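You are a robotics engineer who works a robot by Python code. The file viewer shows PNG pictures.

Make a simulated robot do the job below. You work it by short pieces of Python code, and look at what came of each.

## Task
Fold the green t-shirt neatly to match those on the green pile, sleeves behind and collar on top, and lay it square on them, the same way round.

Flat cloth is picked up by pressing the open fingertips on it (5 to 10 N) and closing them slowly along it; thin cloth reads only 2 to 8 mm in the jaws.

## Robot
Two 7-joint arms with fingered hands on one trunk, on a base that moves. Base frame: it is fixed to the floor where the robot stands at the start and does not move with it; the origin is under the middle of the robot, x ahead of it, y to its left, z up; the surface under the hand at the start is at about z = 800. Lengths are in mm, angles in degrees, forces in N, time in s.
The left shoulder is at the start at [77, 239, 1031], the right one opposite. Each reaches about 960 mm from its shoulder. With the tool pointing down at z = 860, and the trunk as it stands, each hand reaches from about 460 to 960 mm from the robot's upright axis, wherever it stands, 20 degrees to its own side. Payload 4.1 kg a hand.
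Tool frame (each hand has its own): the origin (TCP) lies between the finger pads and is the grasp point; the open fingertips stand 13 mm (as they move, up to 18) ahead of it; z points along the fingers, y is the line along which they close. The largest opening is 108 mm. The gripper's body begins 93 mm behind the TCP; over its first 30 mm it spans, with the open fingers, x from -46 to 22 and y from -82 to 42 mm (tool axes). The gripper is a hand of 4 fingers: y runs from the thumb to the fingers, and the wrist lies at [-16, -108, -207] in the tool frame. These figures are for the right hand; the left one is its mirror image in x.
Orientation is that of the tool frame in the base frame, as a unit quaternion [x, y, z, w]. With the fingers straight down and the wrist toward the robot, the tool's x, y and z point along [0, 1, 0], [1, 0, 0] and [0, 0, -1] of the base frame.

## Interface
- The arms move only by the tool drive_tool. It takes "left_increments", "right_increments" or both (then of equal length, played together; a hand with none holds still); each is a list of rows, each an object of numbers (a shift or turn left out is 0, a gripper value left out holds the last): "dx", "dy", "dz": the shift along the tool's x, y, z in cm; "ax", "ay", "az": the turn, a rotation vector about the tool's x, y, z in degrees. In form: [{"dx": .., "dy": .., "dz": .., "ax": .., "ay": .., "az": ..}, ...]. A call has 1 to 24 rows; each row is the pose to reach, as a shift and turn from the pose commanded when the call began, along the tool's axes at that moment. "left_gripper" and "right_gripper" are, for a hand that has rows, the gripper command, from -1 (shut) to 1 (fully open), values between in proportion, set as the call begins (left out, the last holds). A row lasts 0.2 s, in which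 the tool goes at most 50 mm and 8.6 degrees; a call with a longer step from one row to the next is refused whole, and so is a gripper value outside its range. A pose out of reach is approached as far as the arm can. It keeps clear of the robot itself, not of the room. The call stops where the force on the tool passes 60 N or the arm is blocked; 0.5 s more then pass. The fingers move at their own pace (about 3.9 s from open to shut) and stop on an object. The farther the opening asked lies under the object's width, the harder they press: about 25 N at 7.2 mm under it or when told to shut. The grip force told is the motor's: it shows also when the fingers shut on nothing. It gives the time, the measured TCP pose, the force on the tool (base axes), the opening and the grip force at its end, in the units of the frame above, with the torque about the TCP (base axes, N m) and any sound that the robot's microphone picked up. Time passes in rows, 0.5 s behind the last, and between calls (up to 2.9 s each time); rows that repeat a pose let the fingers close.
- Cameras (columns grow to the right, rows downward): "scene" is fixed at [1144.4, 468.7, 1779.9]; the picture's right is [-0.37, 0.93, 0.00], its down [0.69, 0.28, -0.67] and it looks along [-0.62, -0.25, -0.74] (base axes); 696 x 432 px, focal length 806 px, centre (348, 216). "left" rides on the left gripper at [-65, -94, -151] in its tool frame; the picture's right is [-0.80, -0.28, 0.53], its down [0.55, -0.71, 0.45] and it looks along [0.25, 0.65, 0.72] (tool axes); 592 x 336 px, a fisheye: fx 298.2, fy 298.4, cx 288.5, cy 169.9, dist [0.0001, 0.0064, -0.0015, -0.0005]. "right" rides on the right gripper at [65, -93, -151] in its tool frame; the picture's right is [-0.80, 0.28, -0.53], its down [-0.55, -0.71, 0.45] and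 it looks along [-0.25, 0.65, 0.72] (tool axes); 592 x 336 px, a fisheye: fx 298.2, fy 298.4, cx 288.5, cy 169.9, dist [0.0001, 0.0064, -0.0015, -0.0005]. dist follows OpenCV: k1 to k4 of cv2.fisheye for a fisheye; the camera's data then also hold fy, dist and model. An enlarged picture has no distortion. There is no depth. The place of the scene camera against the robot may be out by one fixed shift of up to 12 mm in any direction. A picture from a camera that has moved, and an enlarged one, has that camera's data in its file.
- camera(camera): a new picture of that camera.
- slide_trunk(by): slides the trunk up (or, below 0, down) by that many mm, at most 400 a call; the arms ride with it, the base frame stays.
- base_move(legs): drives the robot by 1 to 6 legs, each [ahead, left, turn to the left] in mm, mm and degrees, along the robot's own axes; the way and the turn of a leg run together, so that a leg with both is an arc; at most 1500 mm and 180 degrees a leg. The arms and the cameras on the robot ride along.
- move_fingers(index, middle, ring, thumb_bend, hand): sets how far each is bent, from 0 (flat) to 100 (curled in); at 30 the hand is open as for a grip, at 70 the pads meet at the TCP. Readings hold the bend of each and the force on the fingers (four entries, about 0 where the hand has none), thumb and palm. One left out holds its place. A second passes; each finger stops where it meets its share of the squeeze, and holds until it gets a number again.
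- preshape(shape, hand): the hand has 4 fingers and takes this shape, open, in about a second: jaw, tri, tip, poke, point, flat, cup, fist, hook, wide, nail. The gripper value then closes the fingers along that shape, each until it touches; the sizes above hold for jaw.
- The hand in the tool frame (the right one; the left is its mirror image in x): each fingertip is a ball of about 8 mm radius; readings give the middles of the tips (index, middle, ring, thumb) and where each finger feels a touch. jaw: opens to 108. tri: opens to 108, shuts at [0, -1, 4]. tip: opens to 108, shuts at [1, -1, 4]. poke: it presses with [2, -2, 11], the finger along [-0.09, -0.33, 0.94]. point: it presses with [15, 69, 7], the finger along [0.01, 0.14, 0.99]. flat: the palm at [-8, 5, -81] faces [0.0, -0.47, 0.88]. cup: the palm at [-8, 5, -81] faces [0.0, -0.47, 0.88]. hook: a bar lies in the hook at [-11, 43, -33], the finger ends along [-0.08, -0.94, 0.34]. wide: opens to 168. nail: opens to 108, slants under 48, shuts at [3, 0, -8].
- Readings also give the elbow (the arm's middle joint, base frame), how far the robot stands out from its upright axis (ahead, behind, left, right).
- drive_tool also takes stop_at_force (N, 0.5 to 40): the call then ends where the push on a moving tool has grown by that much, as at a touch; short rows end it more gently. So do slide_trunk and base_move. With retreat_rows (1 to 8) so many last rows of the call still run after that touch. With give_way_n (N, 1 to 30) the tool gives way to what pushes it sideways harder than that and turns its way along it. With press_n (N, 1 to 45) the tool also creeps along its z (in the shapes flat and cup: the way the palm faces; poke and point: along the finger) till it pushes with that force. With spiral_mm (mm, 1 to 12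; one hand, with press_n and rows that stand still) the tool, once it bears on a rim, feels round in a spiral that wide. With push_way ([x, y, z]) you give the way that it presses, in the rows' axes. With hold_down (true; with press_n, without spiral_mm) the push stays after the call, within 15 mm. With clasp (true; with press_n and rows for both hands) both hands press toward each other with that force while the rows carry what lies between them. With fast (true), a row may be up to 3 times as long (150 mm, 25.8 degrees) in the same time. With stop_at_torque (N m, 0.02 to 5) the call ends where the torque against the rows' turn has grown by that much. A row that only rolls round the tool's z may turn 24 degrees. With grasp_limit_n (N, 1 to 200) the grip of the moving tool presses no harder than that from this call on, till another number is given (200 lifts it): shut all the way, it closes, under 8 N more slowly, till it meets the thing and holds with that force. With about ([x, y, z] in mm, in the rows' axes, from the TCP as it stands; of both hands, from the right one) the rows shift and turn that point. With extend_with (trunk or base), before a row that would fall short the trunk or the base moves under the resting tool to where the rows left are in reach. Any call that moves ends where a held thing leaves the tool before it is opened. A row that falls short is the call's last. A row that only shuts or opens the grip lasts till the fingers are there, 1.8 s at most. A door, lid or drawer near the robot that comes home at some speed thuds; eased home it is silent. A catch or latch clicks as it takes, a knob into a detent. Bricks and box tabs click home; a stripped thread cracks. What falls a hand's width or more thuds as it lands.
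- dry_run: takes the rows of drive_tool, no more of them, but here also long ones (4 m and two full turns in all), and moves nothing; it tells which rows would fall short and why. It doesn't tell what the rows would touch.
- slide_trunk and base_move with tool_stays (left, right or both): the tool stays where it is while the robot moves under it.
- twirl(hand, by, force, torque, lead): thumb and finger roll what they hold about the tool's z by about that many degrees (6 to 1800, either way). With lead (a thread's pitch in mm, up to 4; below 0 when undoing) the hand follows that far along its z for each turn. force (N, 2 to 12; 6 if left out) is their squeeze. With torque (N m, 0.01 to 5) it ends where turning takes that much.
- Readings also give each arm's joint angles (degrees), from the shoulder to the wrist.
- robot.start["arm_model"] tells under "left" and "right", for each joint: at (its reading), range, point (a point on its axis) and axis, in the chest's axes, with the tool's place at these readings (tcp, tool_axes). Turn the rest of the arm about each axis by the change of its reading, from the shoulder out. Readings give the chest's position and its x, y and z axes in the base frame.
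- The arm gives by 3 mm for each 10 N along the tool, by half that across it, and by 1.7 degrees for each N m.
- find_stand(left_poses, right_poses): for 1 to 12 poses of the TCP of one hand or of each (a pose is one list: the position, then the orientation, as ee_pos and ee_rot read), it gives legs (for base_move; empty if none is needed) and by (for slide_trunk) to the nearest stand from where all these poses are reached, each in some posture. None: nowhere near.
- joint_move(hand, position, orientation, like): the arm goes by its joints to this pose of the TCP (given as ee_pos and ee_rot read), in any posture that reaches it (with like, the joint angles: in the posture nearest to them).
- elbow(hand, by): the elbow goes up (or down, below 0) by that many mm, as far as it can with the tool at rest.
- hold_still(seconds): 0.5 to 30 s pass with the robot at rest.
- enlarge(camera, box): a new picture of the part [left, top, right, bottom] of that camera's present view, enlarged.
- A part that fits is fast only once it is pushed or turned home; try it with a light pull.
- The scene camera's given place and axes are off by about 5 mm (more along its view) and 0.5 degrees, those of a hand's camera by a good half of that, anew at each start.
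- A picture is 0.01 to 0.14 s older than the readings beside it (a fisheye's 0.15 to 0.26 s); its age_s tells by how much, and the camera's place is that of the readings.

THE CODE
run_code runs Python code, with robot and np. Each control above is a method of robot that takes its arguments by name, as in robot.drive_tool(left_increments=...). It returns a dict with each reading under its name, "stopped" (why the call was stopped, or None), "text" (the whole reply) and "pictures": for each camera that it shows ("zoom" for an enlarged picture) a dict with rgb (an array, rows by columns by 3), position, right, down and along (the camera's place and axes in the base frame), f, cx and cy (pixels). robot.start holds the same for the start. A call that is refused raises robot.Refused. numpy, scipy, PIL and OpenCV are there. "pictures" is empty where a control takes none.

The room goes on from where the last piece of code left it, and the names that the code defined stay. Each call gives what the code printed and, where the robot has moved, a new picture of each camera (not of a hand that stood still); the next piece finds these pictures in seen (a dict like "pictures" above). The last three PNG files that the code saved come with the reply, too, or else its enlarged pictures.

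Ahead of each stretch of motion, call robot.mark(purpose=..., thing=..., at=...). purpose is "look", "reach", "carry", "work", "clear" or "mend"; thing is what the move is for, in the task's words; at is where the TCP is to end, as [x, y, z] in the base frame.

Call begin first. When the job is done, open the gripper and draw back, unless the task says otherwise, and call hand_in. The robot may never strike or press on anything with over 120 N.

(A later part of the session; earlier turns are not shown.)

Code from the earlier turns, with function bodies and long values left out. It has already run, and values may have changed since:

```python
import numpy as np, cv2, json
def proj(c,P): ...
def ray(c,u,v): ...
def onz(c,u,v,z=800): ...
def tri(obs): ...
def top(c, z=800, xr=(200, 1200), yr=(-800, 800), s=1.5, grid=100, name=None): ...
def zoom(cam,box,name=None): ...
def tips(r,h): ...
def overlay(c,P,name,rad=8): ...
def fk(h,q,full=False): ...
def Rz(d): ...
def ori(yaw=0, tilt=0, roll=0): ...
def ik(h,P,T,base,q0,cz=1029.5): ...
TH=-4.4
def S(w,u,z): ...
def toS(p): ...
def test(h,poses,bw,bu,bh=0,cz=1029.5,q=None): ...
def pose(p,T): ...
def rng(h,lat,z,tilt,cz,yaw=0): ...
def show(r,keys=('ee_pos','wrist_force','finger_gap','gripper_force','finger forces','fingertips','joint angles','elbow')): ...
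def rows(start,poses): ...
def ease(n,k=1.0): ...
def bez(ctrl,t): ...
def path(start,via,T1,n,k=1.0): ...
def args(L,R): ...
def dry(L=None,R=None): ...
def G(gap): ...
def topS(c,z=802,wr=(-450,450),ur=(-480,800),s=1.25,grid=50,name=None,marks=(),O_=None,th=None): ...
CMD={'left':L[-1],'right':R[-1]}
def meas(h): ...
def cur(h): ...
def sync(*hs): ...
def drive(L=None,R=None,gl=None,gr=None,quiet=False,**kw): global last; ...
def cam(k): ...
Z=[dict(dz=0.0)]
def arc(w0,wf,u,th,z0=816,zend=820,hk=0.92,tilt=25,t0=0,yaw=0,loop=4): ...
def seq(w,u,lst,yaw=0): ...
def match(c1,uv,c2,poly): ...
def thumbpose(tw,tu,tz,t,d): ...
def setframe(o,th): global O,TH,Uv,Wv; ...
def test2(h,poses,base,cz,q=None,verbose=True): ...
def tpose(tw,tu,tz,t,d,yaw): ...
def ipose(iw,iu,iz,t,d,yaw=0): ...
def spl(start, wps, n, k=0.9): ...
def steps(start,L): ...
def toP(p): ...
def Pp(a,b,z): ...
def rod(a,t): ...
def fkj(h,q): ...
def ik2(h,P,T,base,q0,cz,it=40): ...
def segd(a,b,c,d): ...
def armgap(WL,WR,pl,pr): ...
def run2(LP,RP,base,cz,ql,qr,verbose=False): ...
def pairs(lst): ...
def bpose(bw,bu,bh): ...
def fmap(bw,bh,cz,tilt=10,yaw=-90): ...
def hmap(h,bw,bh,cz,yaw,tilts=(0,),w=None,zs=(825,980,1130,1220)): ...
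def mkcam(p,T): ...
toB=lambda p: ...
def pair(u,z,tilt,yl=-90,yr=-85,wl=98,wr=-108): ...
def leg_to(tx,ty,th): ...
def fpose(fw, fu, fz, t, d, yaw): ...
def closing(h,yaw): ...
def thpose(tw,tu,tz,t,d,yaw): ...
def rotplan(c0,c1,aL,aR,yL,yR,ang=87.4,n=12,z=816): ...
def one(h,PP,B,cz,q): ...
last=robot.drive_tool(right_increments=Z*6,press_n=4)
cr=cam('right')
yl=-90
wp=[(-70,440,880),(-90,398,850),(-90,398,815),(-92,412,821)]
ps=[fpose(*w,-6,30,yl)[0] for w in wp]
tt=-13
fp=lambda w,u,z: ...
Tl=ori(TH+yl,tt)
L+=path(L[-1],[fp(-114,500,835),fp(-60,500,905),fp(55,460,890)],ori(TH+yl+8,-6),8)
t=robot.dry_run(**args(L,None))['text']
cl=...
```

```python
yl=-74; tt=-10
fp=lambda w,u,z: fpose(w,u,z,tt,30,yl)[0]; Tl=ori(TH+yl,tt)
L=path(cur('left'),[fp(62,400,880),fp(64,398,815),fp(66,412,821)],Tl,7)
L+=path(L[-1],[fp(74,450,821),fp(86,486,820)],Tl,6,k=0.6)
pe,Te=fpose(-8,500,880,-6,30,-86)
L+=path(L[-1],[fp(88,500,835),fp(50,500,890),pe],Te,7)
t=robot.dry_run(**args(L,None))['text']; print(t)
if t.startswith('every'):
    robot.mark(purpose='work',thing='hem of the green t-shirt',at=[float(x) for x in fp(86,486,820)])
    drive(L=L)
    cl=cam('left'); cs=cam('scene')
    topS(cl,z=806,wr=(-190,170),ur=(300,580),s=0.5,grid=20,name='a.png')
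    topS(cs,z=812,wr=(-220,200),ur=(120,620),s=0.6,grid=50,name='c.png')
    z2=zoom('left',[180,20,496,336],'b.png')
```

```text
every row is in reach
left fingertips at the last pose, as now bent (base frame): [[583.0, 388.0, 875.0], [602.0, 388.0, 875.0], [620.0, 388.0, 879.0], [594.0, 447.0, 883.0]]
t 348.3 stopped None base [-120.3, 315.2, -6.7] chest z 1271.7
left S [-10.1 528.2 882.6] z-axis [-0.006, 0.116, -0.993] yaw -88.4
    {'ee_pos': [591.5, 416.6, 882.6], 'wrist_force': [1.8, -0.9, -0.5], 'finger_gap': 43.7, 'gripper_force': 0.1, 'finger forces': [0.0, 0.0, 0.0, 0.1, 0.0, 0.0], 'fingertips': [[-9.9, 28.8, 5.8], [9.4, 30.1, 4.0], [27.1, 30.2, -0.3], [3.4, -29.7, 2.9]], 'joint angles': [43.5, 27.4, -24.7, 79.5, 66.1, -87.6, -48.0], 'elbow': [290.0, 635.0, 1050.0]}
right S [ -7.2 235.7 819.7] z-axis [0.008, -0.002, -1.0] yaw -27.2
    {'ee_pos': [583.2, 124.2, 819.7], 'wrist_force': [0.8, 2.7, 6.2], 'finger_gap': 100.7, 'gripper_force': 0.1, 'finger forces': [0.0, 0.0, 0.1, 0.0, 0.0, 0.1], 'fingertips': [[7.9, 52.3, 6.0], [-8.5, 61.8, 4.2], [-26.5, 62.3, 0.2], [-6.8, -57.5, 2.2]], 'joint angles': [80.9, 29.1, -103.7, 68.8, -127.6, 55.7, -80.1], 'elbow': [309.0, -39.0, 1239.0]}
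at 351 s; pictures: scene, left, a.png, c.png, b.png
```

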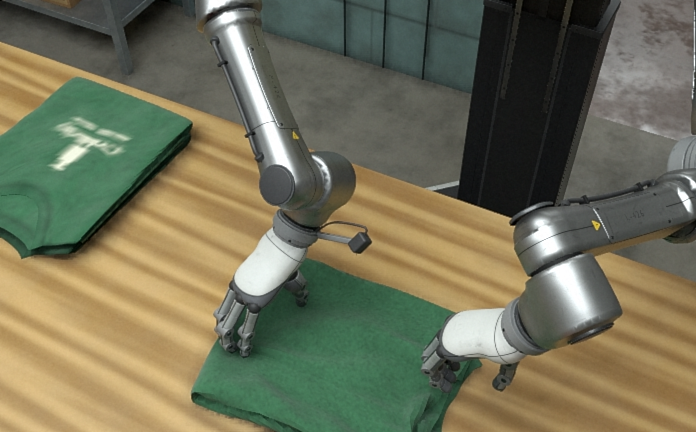

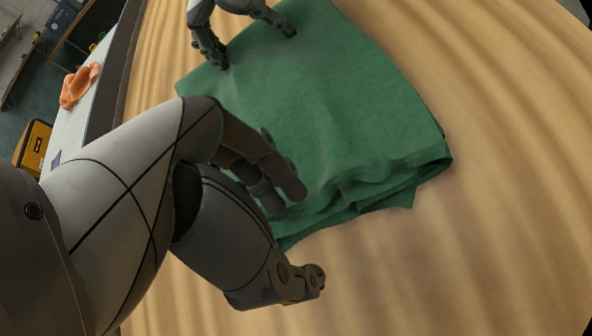

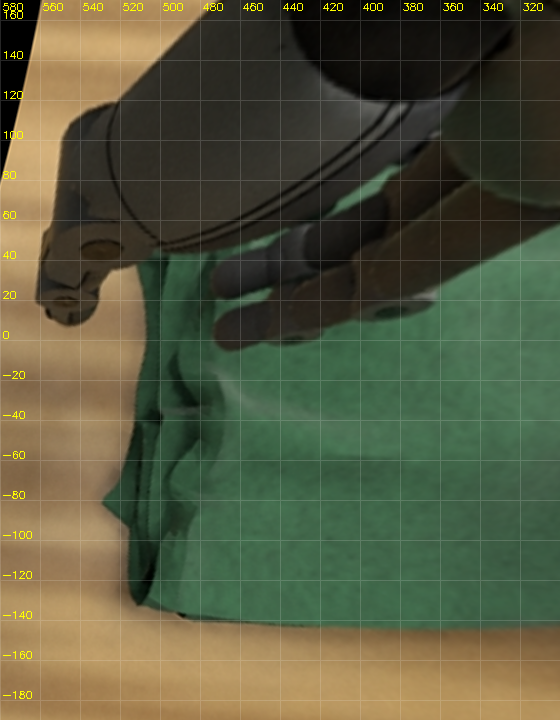

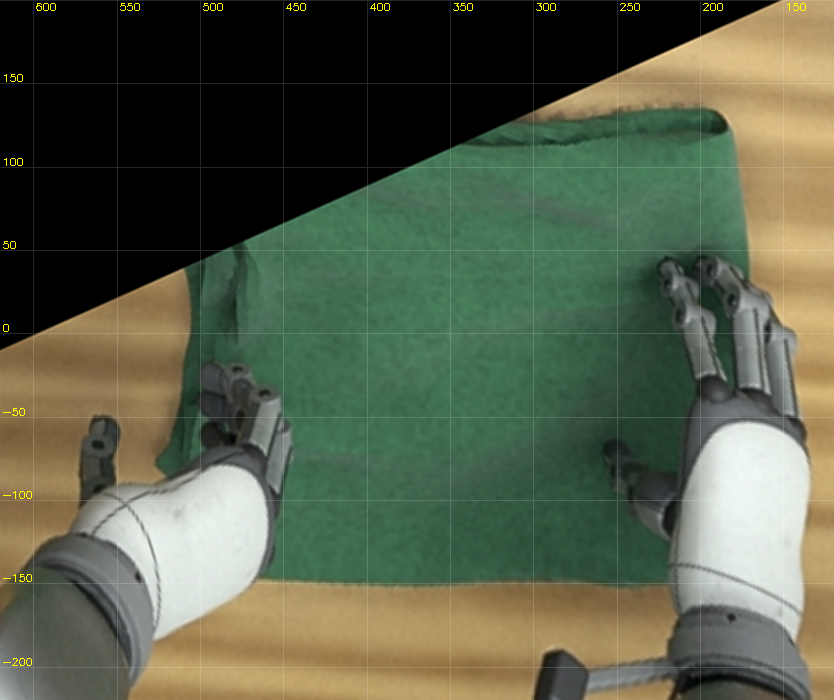

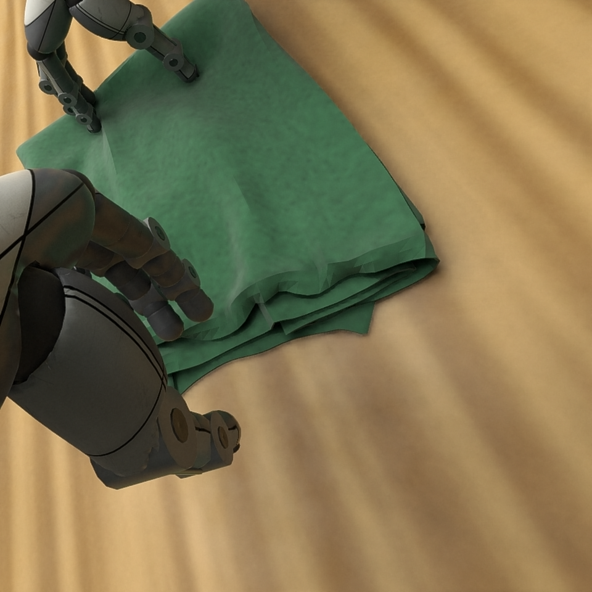

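```python
fp=lambda w,u,z: fpose(w,u,z,-5,30,-86)[0]; Tl=ori(TH-86,-5)
L=path(cur('left'),[fp(-14,522,860),fp(-14,522,812),fp(-14,516,815)],Tl,7)+path((fp(-14,516,815),Tl),[fp(-14,500,815)],Tl,3)
robot.mark(purpose='reach',thing='neck band of the green t-shirt',at=[float(x) for x in L[-1][0]])
drive(L=L,quiet=True); print(np.round([toS(p) for p in tips(last,'left')]),last['left_wrist_force'])
last=robot.drive_tool(left_increments=Z*4,press_n=10,hold_down=True); print('L',toS(last['left_ee_pos']),last['left_wrist_force'],last['left_finger forces'],last['stopped'])
print(np.round([toS(p) for p in tips(last,'left')]))
z2=zoom('left',[230,140,370,280],'a.png')
```

```text
[[-24. 500. 810.]
 [ -5. 500. 810.]
 [ 12. 501. 814.]
 [-15. 559. 817.]] [-0.9, 2.1, -0.4]
L [-16.1 528.  815. ] [-1.2, -0.1, 10.5] [9.7, 0.0, 0.1, 0.0, 0.1, 0.1] None
[[-24. 499. 809.]
 [ -4. 501. 808.]
 [ 13. 500. 813.]
 [-15. 558. 815.]]
at 356 s; pictures: scene, left, a.png
```

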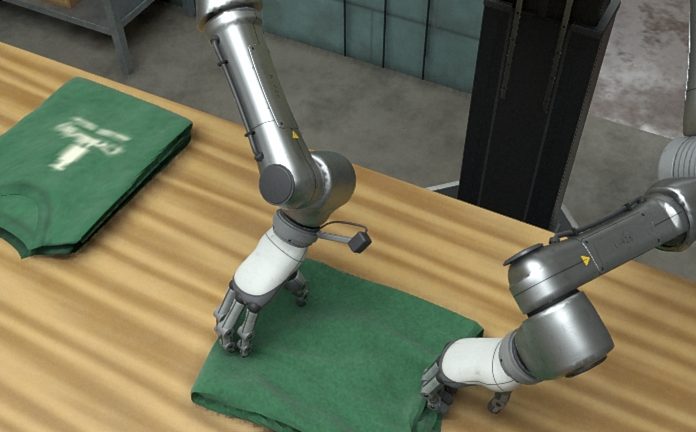

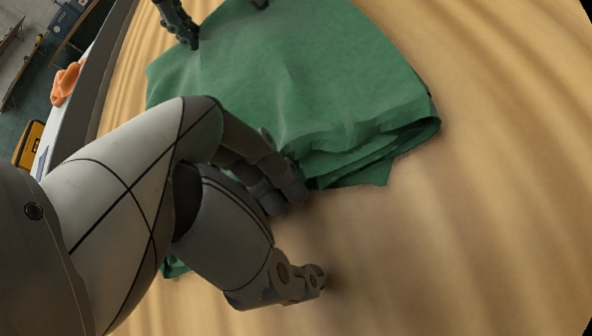

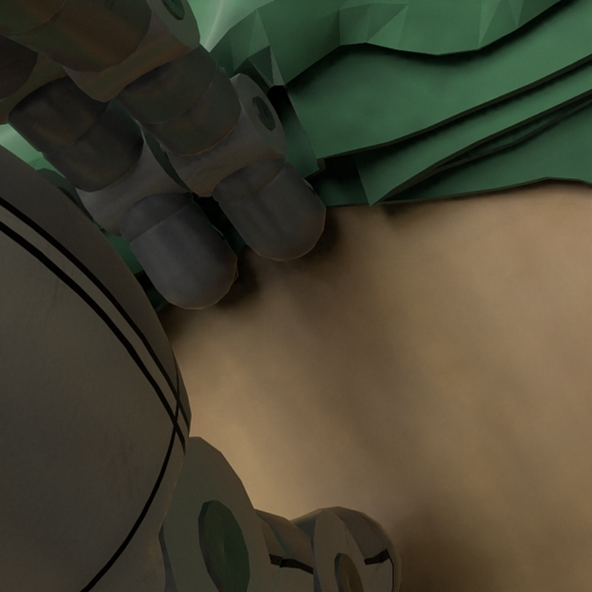

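```python
sync('left'); p,T=cur('left'); du=S(0,1,0)-S(0,0,0)
L=[(p+[0,0,6],T),(p+[0,0,9.5]+du*1,T),(p+[0,0,9.5]-du*3,T),(p+[0,0,8]-du*7,T),(p+[0,0,5]-du*8,T)]
drive(L=L,quiet=True); print(np.round([toS(p) for p in tips(last,'left')]),last['left_wrist_force'])
last=robot.drive_tool(left_increments=Z*4,press_n=10,hold_down=True); print('L',toS(last['left_ee_pos']),last['left_wrist_force'],last['left_finger forces'],last['stopped'])
print(np.round([toS(p) for p in tips(last,'left')]))
z2=zoom('left',[230,140,370,280],'a.png')
```

```text
[[-23. 492. 810.]
 [ -5. 494. 809.]
 [ 13. 493. 814.]
 [-15. 551. 816.]] [0.9, 0.7, 4.3]
L [-16.3 521.1 816.3] [-1.0, 2.3, 10.2] [0.0, 0.1, 0.0, 0.0, 0.0, 0.0] None
[[-23. 492. 809.]
 [ -4. 493. 810.]
 [ 13. 493. 814.]
 [-15. 551. 816.]]
at 362 s; pictures: scene, left, a.png
```

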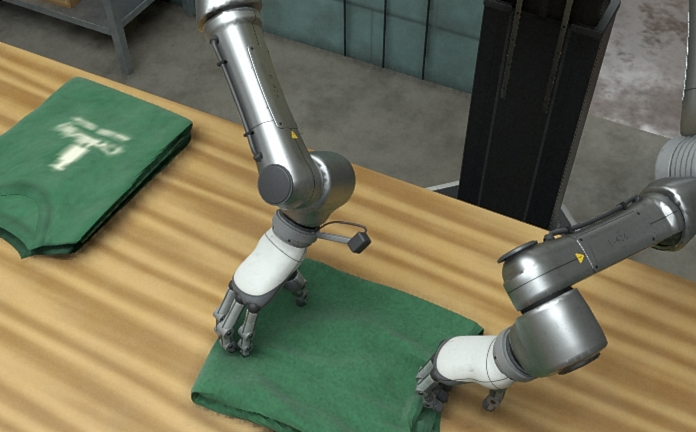

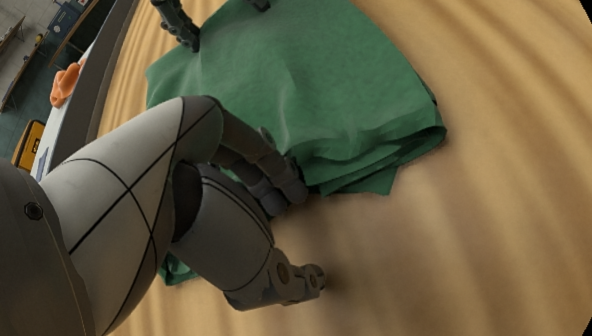

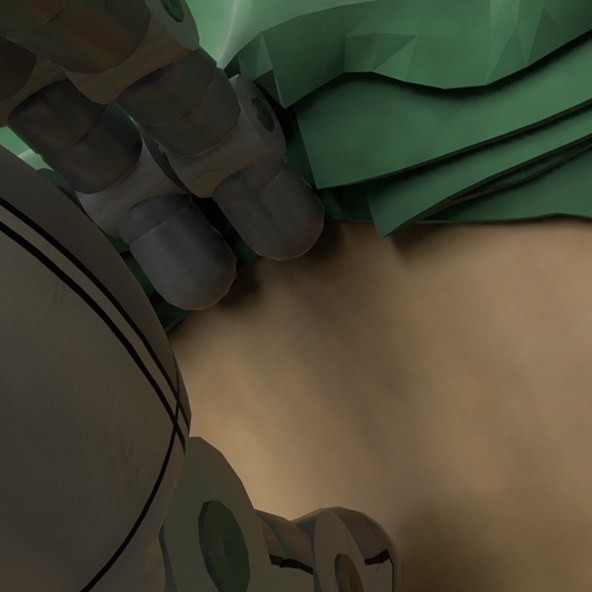

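```python
sync('left'); p,T=cur('left'); pr_,Tr_=cur('right')
L=path(cur('left'),[p+du*16],T,7); R=path(cur('right'),[pr_-du*26+[0,0,0.7]],Tr_,7)
robot.mark(purpose='work',thing='hem half of the green t-shirt',at=[float(x) for x in R[-1][0]])
drive(L=L+[L[-1]],R=R+[R[-1]],quiet=True); print('R',toS(last['right_ee_pos']),last['right_wrist_force'],'L',toS(last['left_ee_pos']),last['left_wrist_force'],last['left_finger forces'])
cl=cam('left'); cs=cam('scene')
topS(cl,z=806,wr=(-190,170),ur=(300,580),s=0.5,grid=20,name='a.png')
topS(cs,z=812,wr=(-220,200),ur=(120,620),s=0.6,grid=50,name='c.png')
z2=zoom('left',[140,20,456,336],'b.png')
```

```text
R [ -7.7 210.4 820.1] [-0.3, 5.6, 4.0] L [-15.9 535.3 814.9] [3.5, -3.9, 7.3] [4.1, 2.7, 0.0, 0.1, 0.0, 0.0]
at 367 s; pictures: scene, right, left, a.png, c.png, b.png
```

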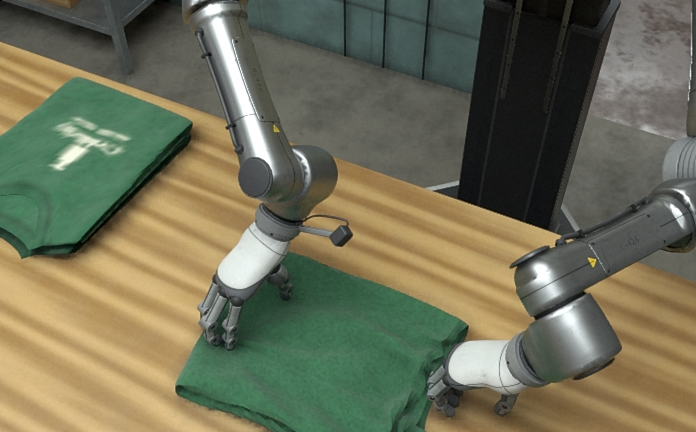

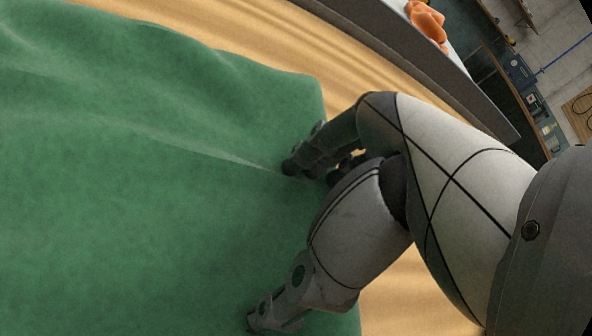

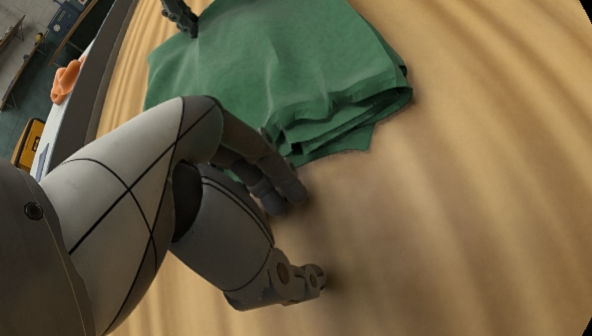

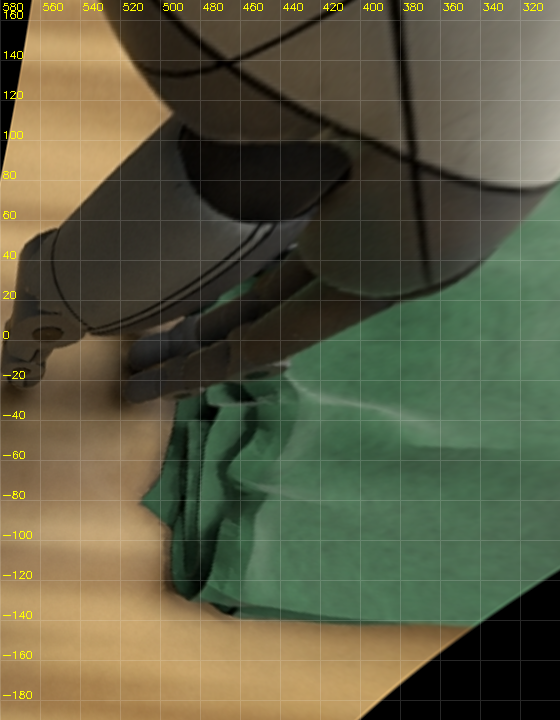

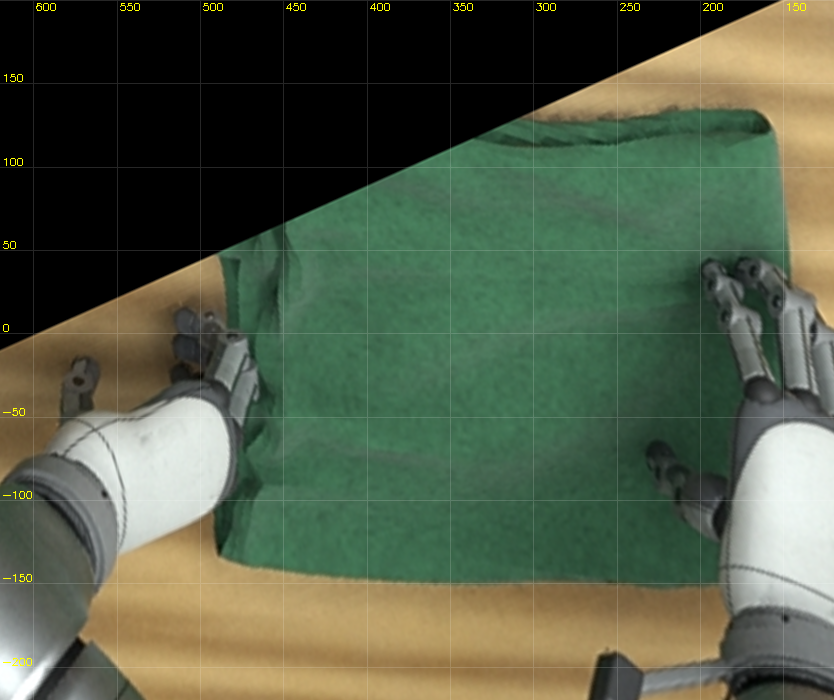

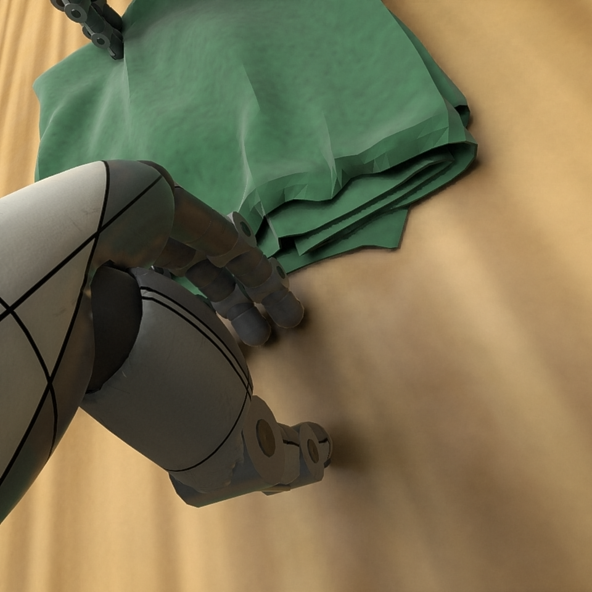

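```python
sync('left'); p,T=cur('left'); CMD['left']=(p-[0,0,1.5],T)
c0=np.array([-10.,330]); 
def rigid(pose,c0,c1,ang,n,k=0.85,under=0):
    p0,T0=pose; C0=S(*c0,0); C1=S(*c1,0); out=[]
    for e in ease(n,k):
        out.append((C0+(C1-C0)*e+Rz(ang*e)@(p0-C0),Rz((ang-under)*e)@T0))
    return out
pl=S(-18,390,821.5); Tl=ori(TH-88,0)
LA=path(cur('left'),[cur('left')[0]+[0,0,75],S(-18,395,900),pl],Tl,10)
for u0,under in ((320,0),(320,10),(320,20),(360,0),(360,10),(280,10)):
    c1=np.array([-370+0.046*(u0-290)+107,u0])
    L=rigid(LA[-1],c0,c1,87.4,14); R=rigid(cur('right'),c0,c1,87.4,14,under=under)
    print(u0,under,steps(LA[-1],L),robot.dry_run(**args(LA+L,[cur('right')]*10+R))['text'].split('\n')[0])
    print('   ',run2([LA[-1]]+L,[cur('right')]+R,tuple(last['robot x, y, heading']),1271,np.array(last['left_joint angles']),np.array(last['right_joint angles'])))
```

```text
320 0 (np.float64(34.1), np.float64(9.2)) every row is in reach
    (0, 11, 178, 893, array([ -7. , -10.9, -54. , 108.4, -40.3, -87.7,  45.7]), array([  96.5,   25.9, -135.7,   82.7, -123.1,   -8.4, -127.7]))
320 10 (np.float64(34.1), np.float64(9.2)) every row is in reach
    (0, 12, 175, 893, array([ -7. , -10.9, -54. , 108.4, -40.3, -87.7,  45.7]), array([  90.7,   32.4, -123.6,   87.1, -128.3,    6.4, -123.9]))
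320 20 (np.float64(34.1), np.float64(9.2)) every row is in reach
    (0, 12, 171, 893, array([ -7. , -10.9, -54. , 108.4, -40.3, -87.7,  45.7]), array([  86. ,   35.5, -114.6,   91.2, -136.4,   19.6, -114. ]))
360 0 (np.float64(33.2), np.float64(9.2)) every row is in reach
    (0, 11, 178, 890, array([ -9.5,  -8.2, -51. , 113.8, -38.7, -86.6,  41.4]), array([  97.6,   21. , -135.6,   80.5, -119. ,   -7.5, -127.6]))
360 10 (np.float64(33.2), np.float64(9.2)) every row is in reach
    (0, 15, 175, 890, array([ -9.5,  -8.2, -51. , 113.8, -38.7, -86.6,  41.4]), array([  91. ,   28. , -122.1,   84.9, -125.8,    8.6, -123.9]))
280 10 (np.float64(35.6), np.float64(9.2)) every row is in reach
    (0, 9, 175, 896, array([ -4.2, -13.7, -56.6, 102.6, -41.2, -88.6,  50. ]), array([  90.7,   36.3, -125.8,   88.4, -129.9,    3.4, -124.5]))
at 371 s; pictures: scene
```

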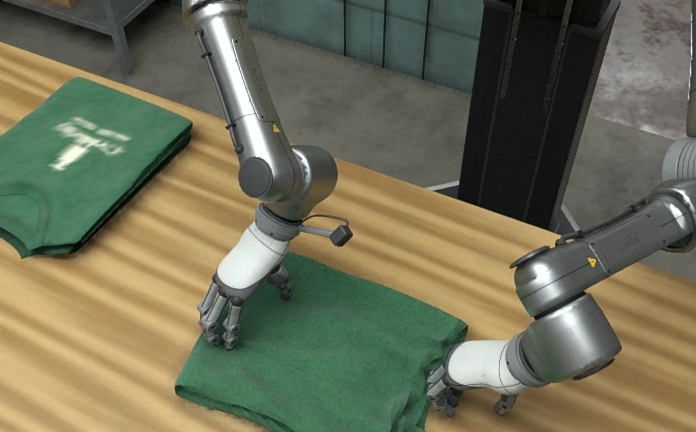

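```python
LA=path(cur('left'),[cur('left')[0]+[0,0,75],S(-18,395,900),S(-18,390,824)],Tl,9)
robot.mark(purpose='reach',thing='green t-shirt',at=[float(x) for x in S(-18,390,820)])
drive(L=LA,quiet=True); print(toS(last['left_ee_pos']),last['left_wrist_force'])
last=robot.drive_tool(left_increments=Z*4,press_n=6); print('L',toS(last['left_ee_pos']),last['left_wrist_force'],'R',toS(last['right_ee_pos']),last['right_wrist_force'])
print(np.round([toS(p) for p in tips(last,'left')]))
cl=cam('left'); cs=cam('scene')
topS(cs,z=812,wr=(-220,200),ur=(120,620),s=0.6,grid=50,name='c.png')
z2=zoom('left',[200,0,536,336],'b.png')
```

```text
[-18.4 392.5 821. ] [0.4, -0.2, 4.0]
L [-18.6 392.2 820.2] [0.4, -0.2, 5.0] R [ -7.5 209.8 820.2] [0.1, 3.5, 4.0]
[[-26. 362. 816.]
 [ -8. 364. 816.]
 [ 10. 363. 820.]
 [-16. 422. 818.]]
at 378 s; pictures: scene, left, c.png, b.png
```

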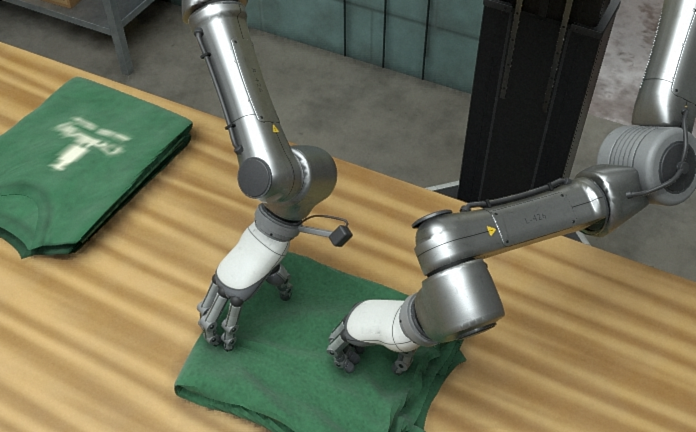

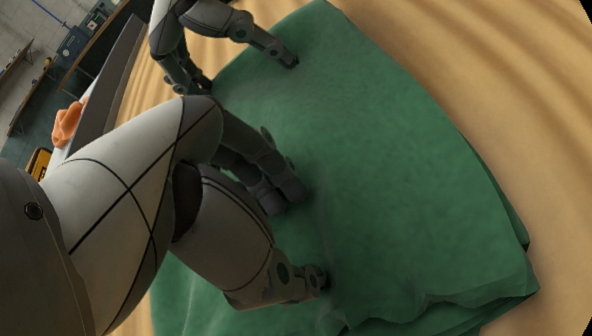

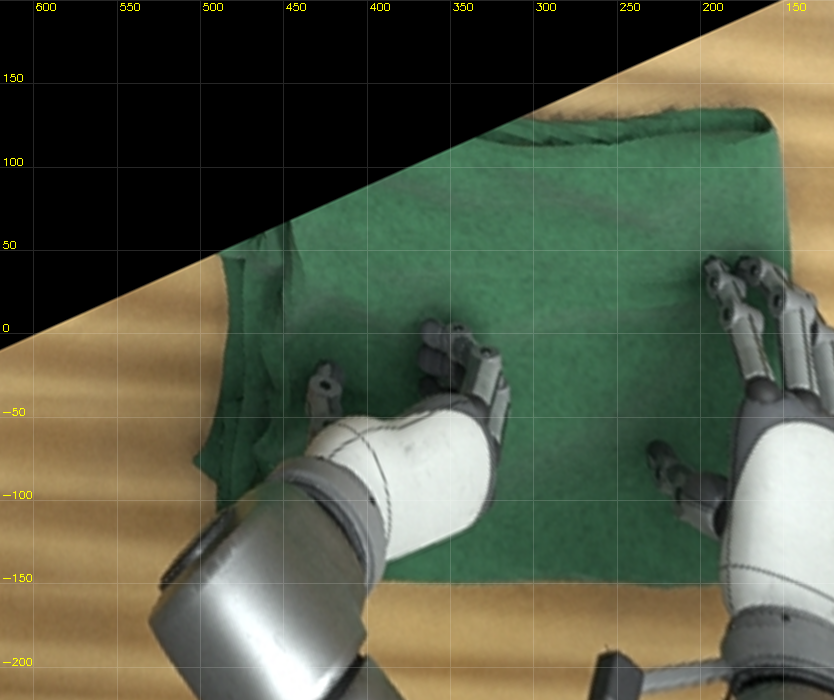

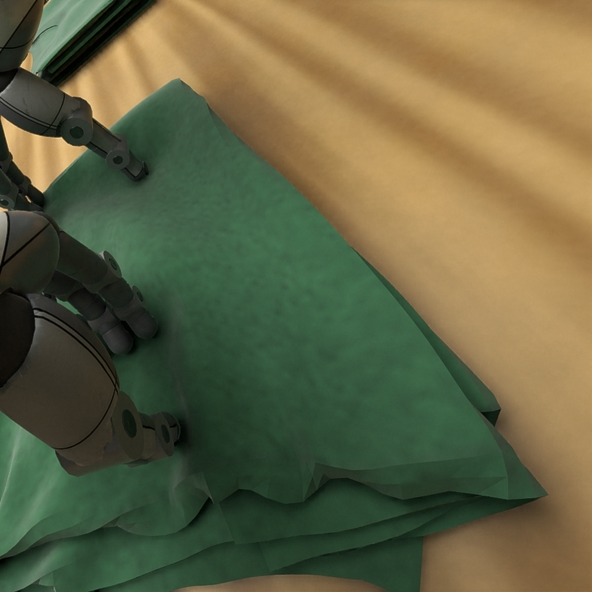

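```python
sync()
u0=340; wE=-370+0.046*(u0-290); c1=np.array([wE+107+35,u0])
L=rigid(cur('left'),c0,c1,87.4,19); R=rigid(cur('right'),c0,c1,87.4,19,under=6)
print(steps(cur('left'),L),steps(cur('right'),R))
t=robot.dry_run(**args(L,R))['text']; print(t.split('\n')[0])
if t.startswith('every'):
    robot.mark(purpose='carry',thing='green t-shirt',at=[float(x) for x in L[-1][0]])
    drive(L=L,R=R,press_n=6)
    cl=cam('left'); cs=cam('scene'); cr=cam('right')
    topS(cs,z=812,wr=(-480,50),ur=(100,600),s=0.6,grid=50,name='c.png')
    topS(cl,z=808,wr=(-480,50),ur=(100,600),s=0.6,grid=50,name='a.png')
```

```text
(np.float64(22.3), np.float64(6.8)) (np.float64(15.5), np.float64(6.4))
every row is in reach
t 384.1 stopped stopped in row 18 (left hand): the arm was blocked (upper arm on the robot's body); the commanded pose is now the measured one base [-120.4, 315.2, -6.7] chest z 1271.7
left S [-272.8  341.   819.2] z-axis [0.013, 0.006, -1.0] yaw -7.9
    {'ee_pos': [321.9, 239.6, 819.2], 'wrist_force': [1.6, -1.4, 4.9], 'finger_gap': 42.6, 'gripper_force': 0.0, 'finger forces': [0.1, 0.0, 0.0, 0.0, 0.0, 0.0], 'fingertips': [[-9.0, 28.2, 5.0], [10.2, 28.9, 5.2], [28.1, 31.2, -0.5], [3.4, -29.7, 2.9]], 'joint angles': [-3.2, -8.8, -46.8, 109.8, -33.2, -84.4, 37.1], 'elbow': [-28.0, 465.0, 896.0]}
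right S [-90.8 324.5 820.9] z-axis [0.006, 0.004, -1.0] yaw 49.0
    {'ee_pos': [503.1, 216.2, 820.9], 'wrist_force': [0.1, 0.3, 2.0], 'finger_gap': 99.9, 'gripper_force': 0.1, 'finger forces': [0.0, 0.0, 0.0, 0.1, 0.0, 0.0], 'fingertips': [[8.2, 53.1, 5.3], [-8.5, 61.4, 5.1], [-26.5, 62.3, 0.2], [-6.8, -57.5, 2.2]], 'joint angles': [98.5, 20.6, -141.9, 75.3, -104.9, -10.0, -130.3], 'elbow': [325.0, 35.0, 1328.0]}
at 386 s; hardest press of base, trunk or arm so far: 66 N; pictures: scene, right, left, c.png, a.png
```

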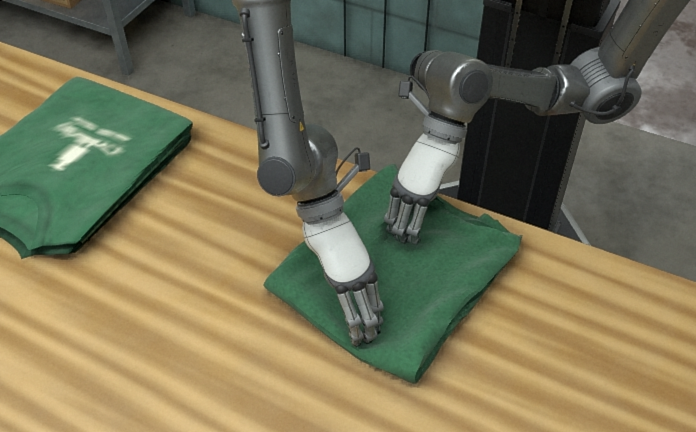

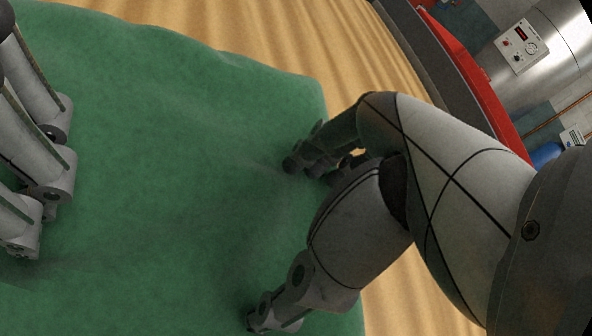

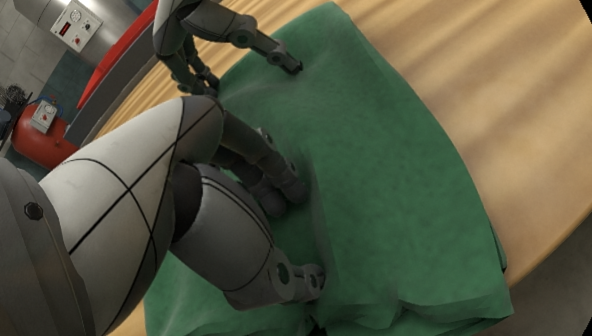

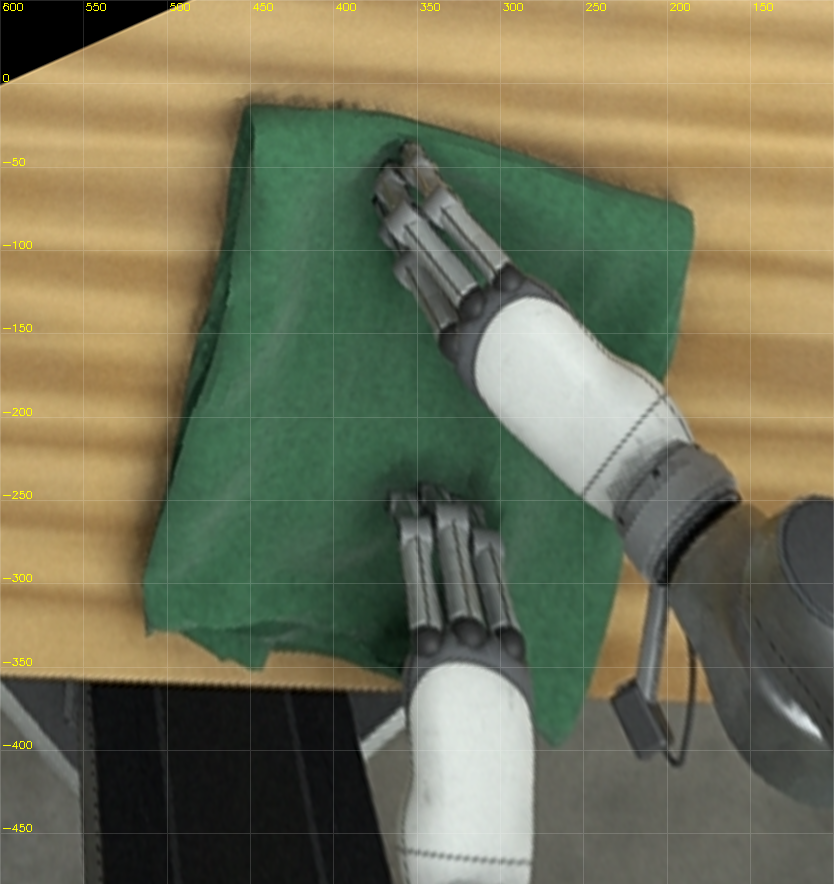

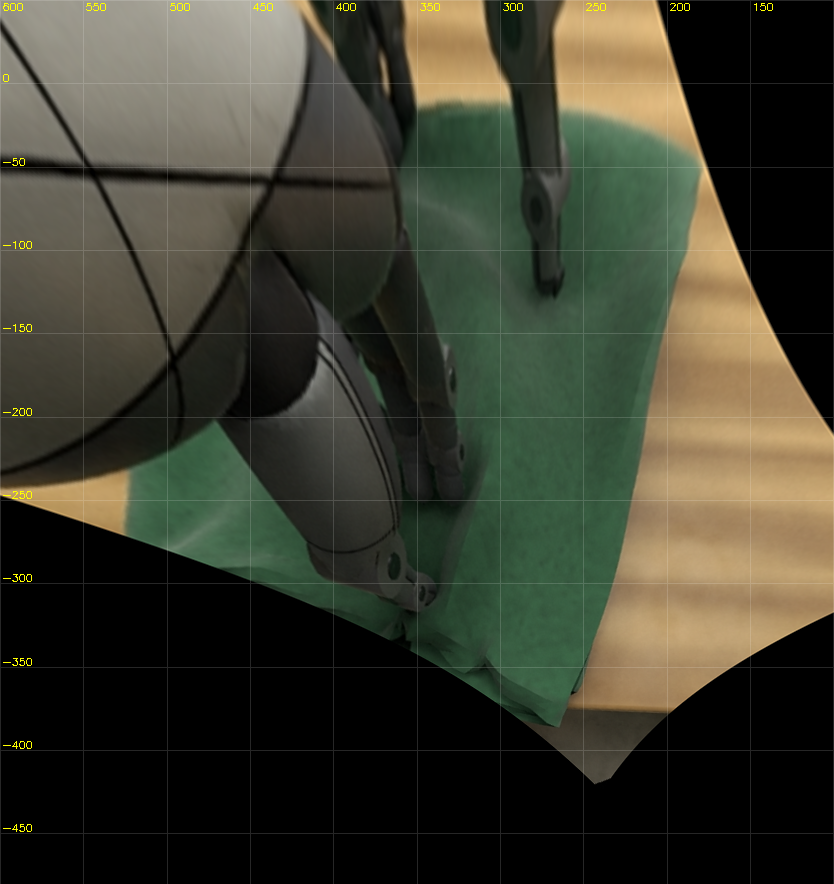

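```python
robot.mark(purpose='mend',thing='left elbow, clear of the body',at=[float(x) for x in last['left_ee_pos']])
last=robot.elbow(hand='left',by=70); show(last); sync()
cs=cam('scene'); topS(cs,z=812,wr=(-480,50),ur=(100,600),s=0.6,grid=50,name='c.png')
```

```text
t 388.1 stopped None base [-120.3, 315.2, -6.7] chest z 1271.9
left S [-272.3  341.8  819.6] z-axis [0.01, 0.004, -1.0] yaw -7.9
    {'ee_pos': [322.4, 240.4, 819.6], 'wrist_force': [2.2, 0.1, 3.8], 'finger_gap': 43.7, 'gripper_force': 0.0, 'finger forces': [0.0, 0.0, 0.0, 0.0, 0.0, 0.0], 'fingertips': [[-9.3, 29.9, 4.1], [9.5, 29.9, 4.1], [28.1, 31.2, -0.5], [3.4, -29.7, 2.9]], 'joint angles': [31.7, 20.1, -79.2, 117.0, -4.0, -99.2, 87.0], 'elbow': [206.0, 602.0, 963.0]}
right S [-90.7 324.7 821. ] z-axis [0.005, 0.002, -1.0] yaw 49.1
    {'ee_pos': [503.2, 216.4, 821.0], 'wrist_force': [0.1, 0.7, 1.9], 'finger_gap': 99.9, 'gripper_force': 0.0, 'finger forces': [0.1, 0.0, 0.0, 0.1, 0.0, 0.0], 'fingertips': [[8.2, 53.1, 5.3], [-9.1, 62.0, 4.3], [-26.5, 62.3, 0.2], [-6.8, -57.5, 2.2]], 'joint angles': [98.5, 20.7, -141.8, 75.5, -104.9, -10.0, -130.5], 'elbow': [325.0, 35.0, 1328.0]}
at 389 s; hardest press of base, trunk or arm so far: 66 N; pictures: scene, c.png
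```

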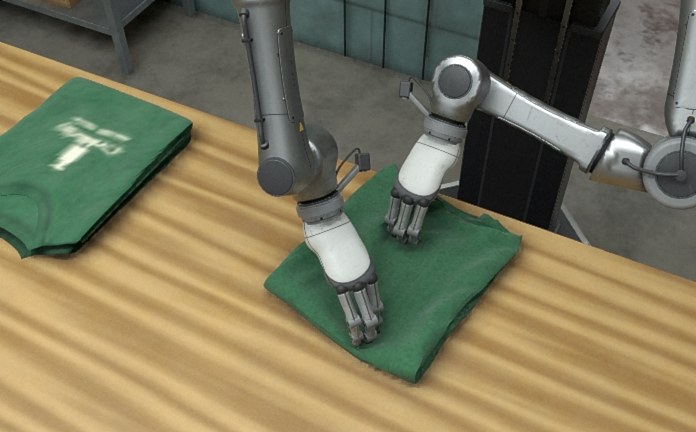

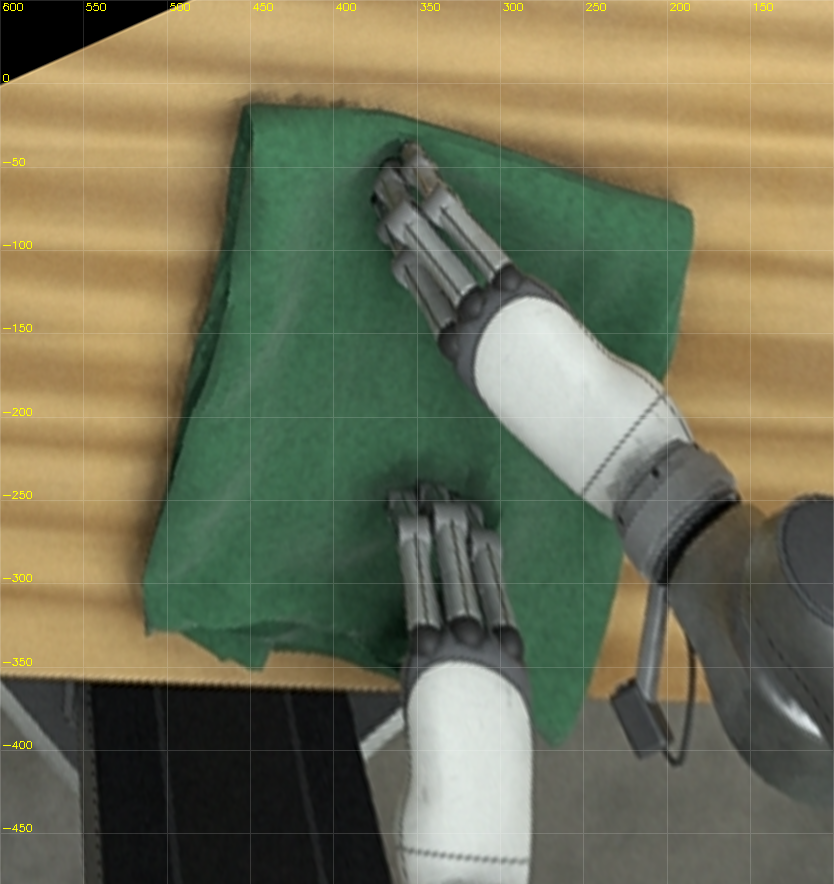

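```python
last=robot.drive_tool(left_increments=Z*3,right_increments=Z*3,press_n=5); print(last['left_wrist_force'],last['right_wrist_force'],toS(last['left_ee_pos']),toS(last['right_ee_pos']))
bx,by,bh=last['robot x, y, heading']; P0=S(-356,385,0); nb=P0+Rz(10)@(np.array([bx,by,0])-P0)+(S(-61,0,0)-S(0,0,0))
leg=leg_to(nb[0],nb[1],bh+10); print(leg)
robot.mark(purpose='carry',thing='green t-shirt',at=[float(x) for x in P0+Rz(10)@(np.array(last['left_ee_pos'])-P0)+(S(-61,0,0)-S(0,0,0))])
last=robot.base_move(legs=[leg]); sync(); show(last)
cl=cam('left'); cs=cam('scene'); cr=cam('right')
topS(cs,z=812,wr=(-500,30),ur=(100,600),s=0.6,grid=50,name='c.png')
topS(cl,z=803,wr=(-500,30),ur=(100,600),s=0.6,grid=50,name='a.png')
```

```text
[0.5, -1.9, 4.2] [0.5, 0.4, 3.8] [-272.   342.   819.3] [-90.5 324.8 819.8]
[-58.65219981271679, -62.5706899867002, 10.0]
t 397.5 stopped None base [-182.2, 252.8, 3.2] chest z 1271.8
left S [-327.4  358.   819. ] z-axis [0.007, 0.004, -1.0] yaw 2.4
    {'ee_pos': [267.9, 258.7, 819.0], 'wrist_force': [-0.4, 0.4, 2.3], 'finger_gap': 43.7, 'gripper_force': 0.1, 'finger forces': [0.0, 0.0, 0.0, 0.0, 0.0, 0.1], 'fingertips': [[-9.6, 27.1, 4.6], [9.9, 29.3, 3.8], [28.2, 30.1, 0.2], [3.4, -29.7, 2.9]], 'joint angles': [31.7, 20.1, -79.0, 116.9, -3.7, -99.1, 86.9], 'elbow': [90.0, 594.0, 963.0]}
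right S [-146.   373.3  819.7] z-axis [0.004, 0.007, -1.0] yaw 59.3
    {'ee_pos': [449.8, 267.1, 819.7], 'wrist_force': [-0.2, 0.7, 6.1], 'finger_gap': 100.3, 'gripper_force': 0.0, 'finger forces': [0.0, 0.1, 0.0, 0.0, 0.1, 0.1], 'fingertips': [[8.0, 52.2, 6.6], [-10.5, 62.5, 4.5], [-26.5, 62.3, 0.2], [-6.8, -57.5, 2.2]], 'joint angles': [98.2, 20.8, -141.6, 75.3, -104.9, -10.0, -130.8], 'elbow': [308.0, 55.0, 1326.0]}
at 399 s; hardest press of base, trunk or arm so far: 66 N; pictures: scene, right, left, c.png, a.png
```

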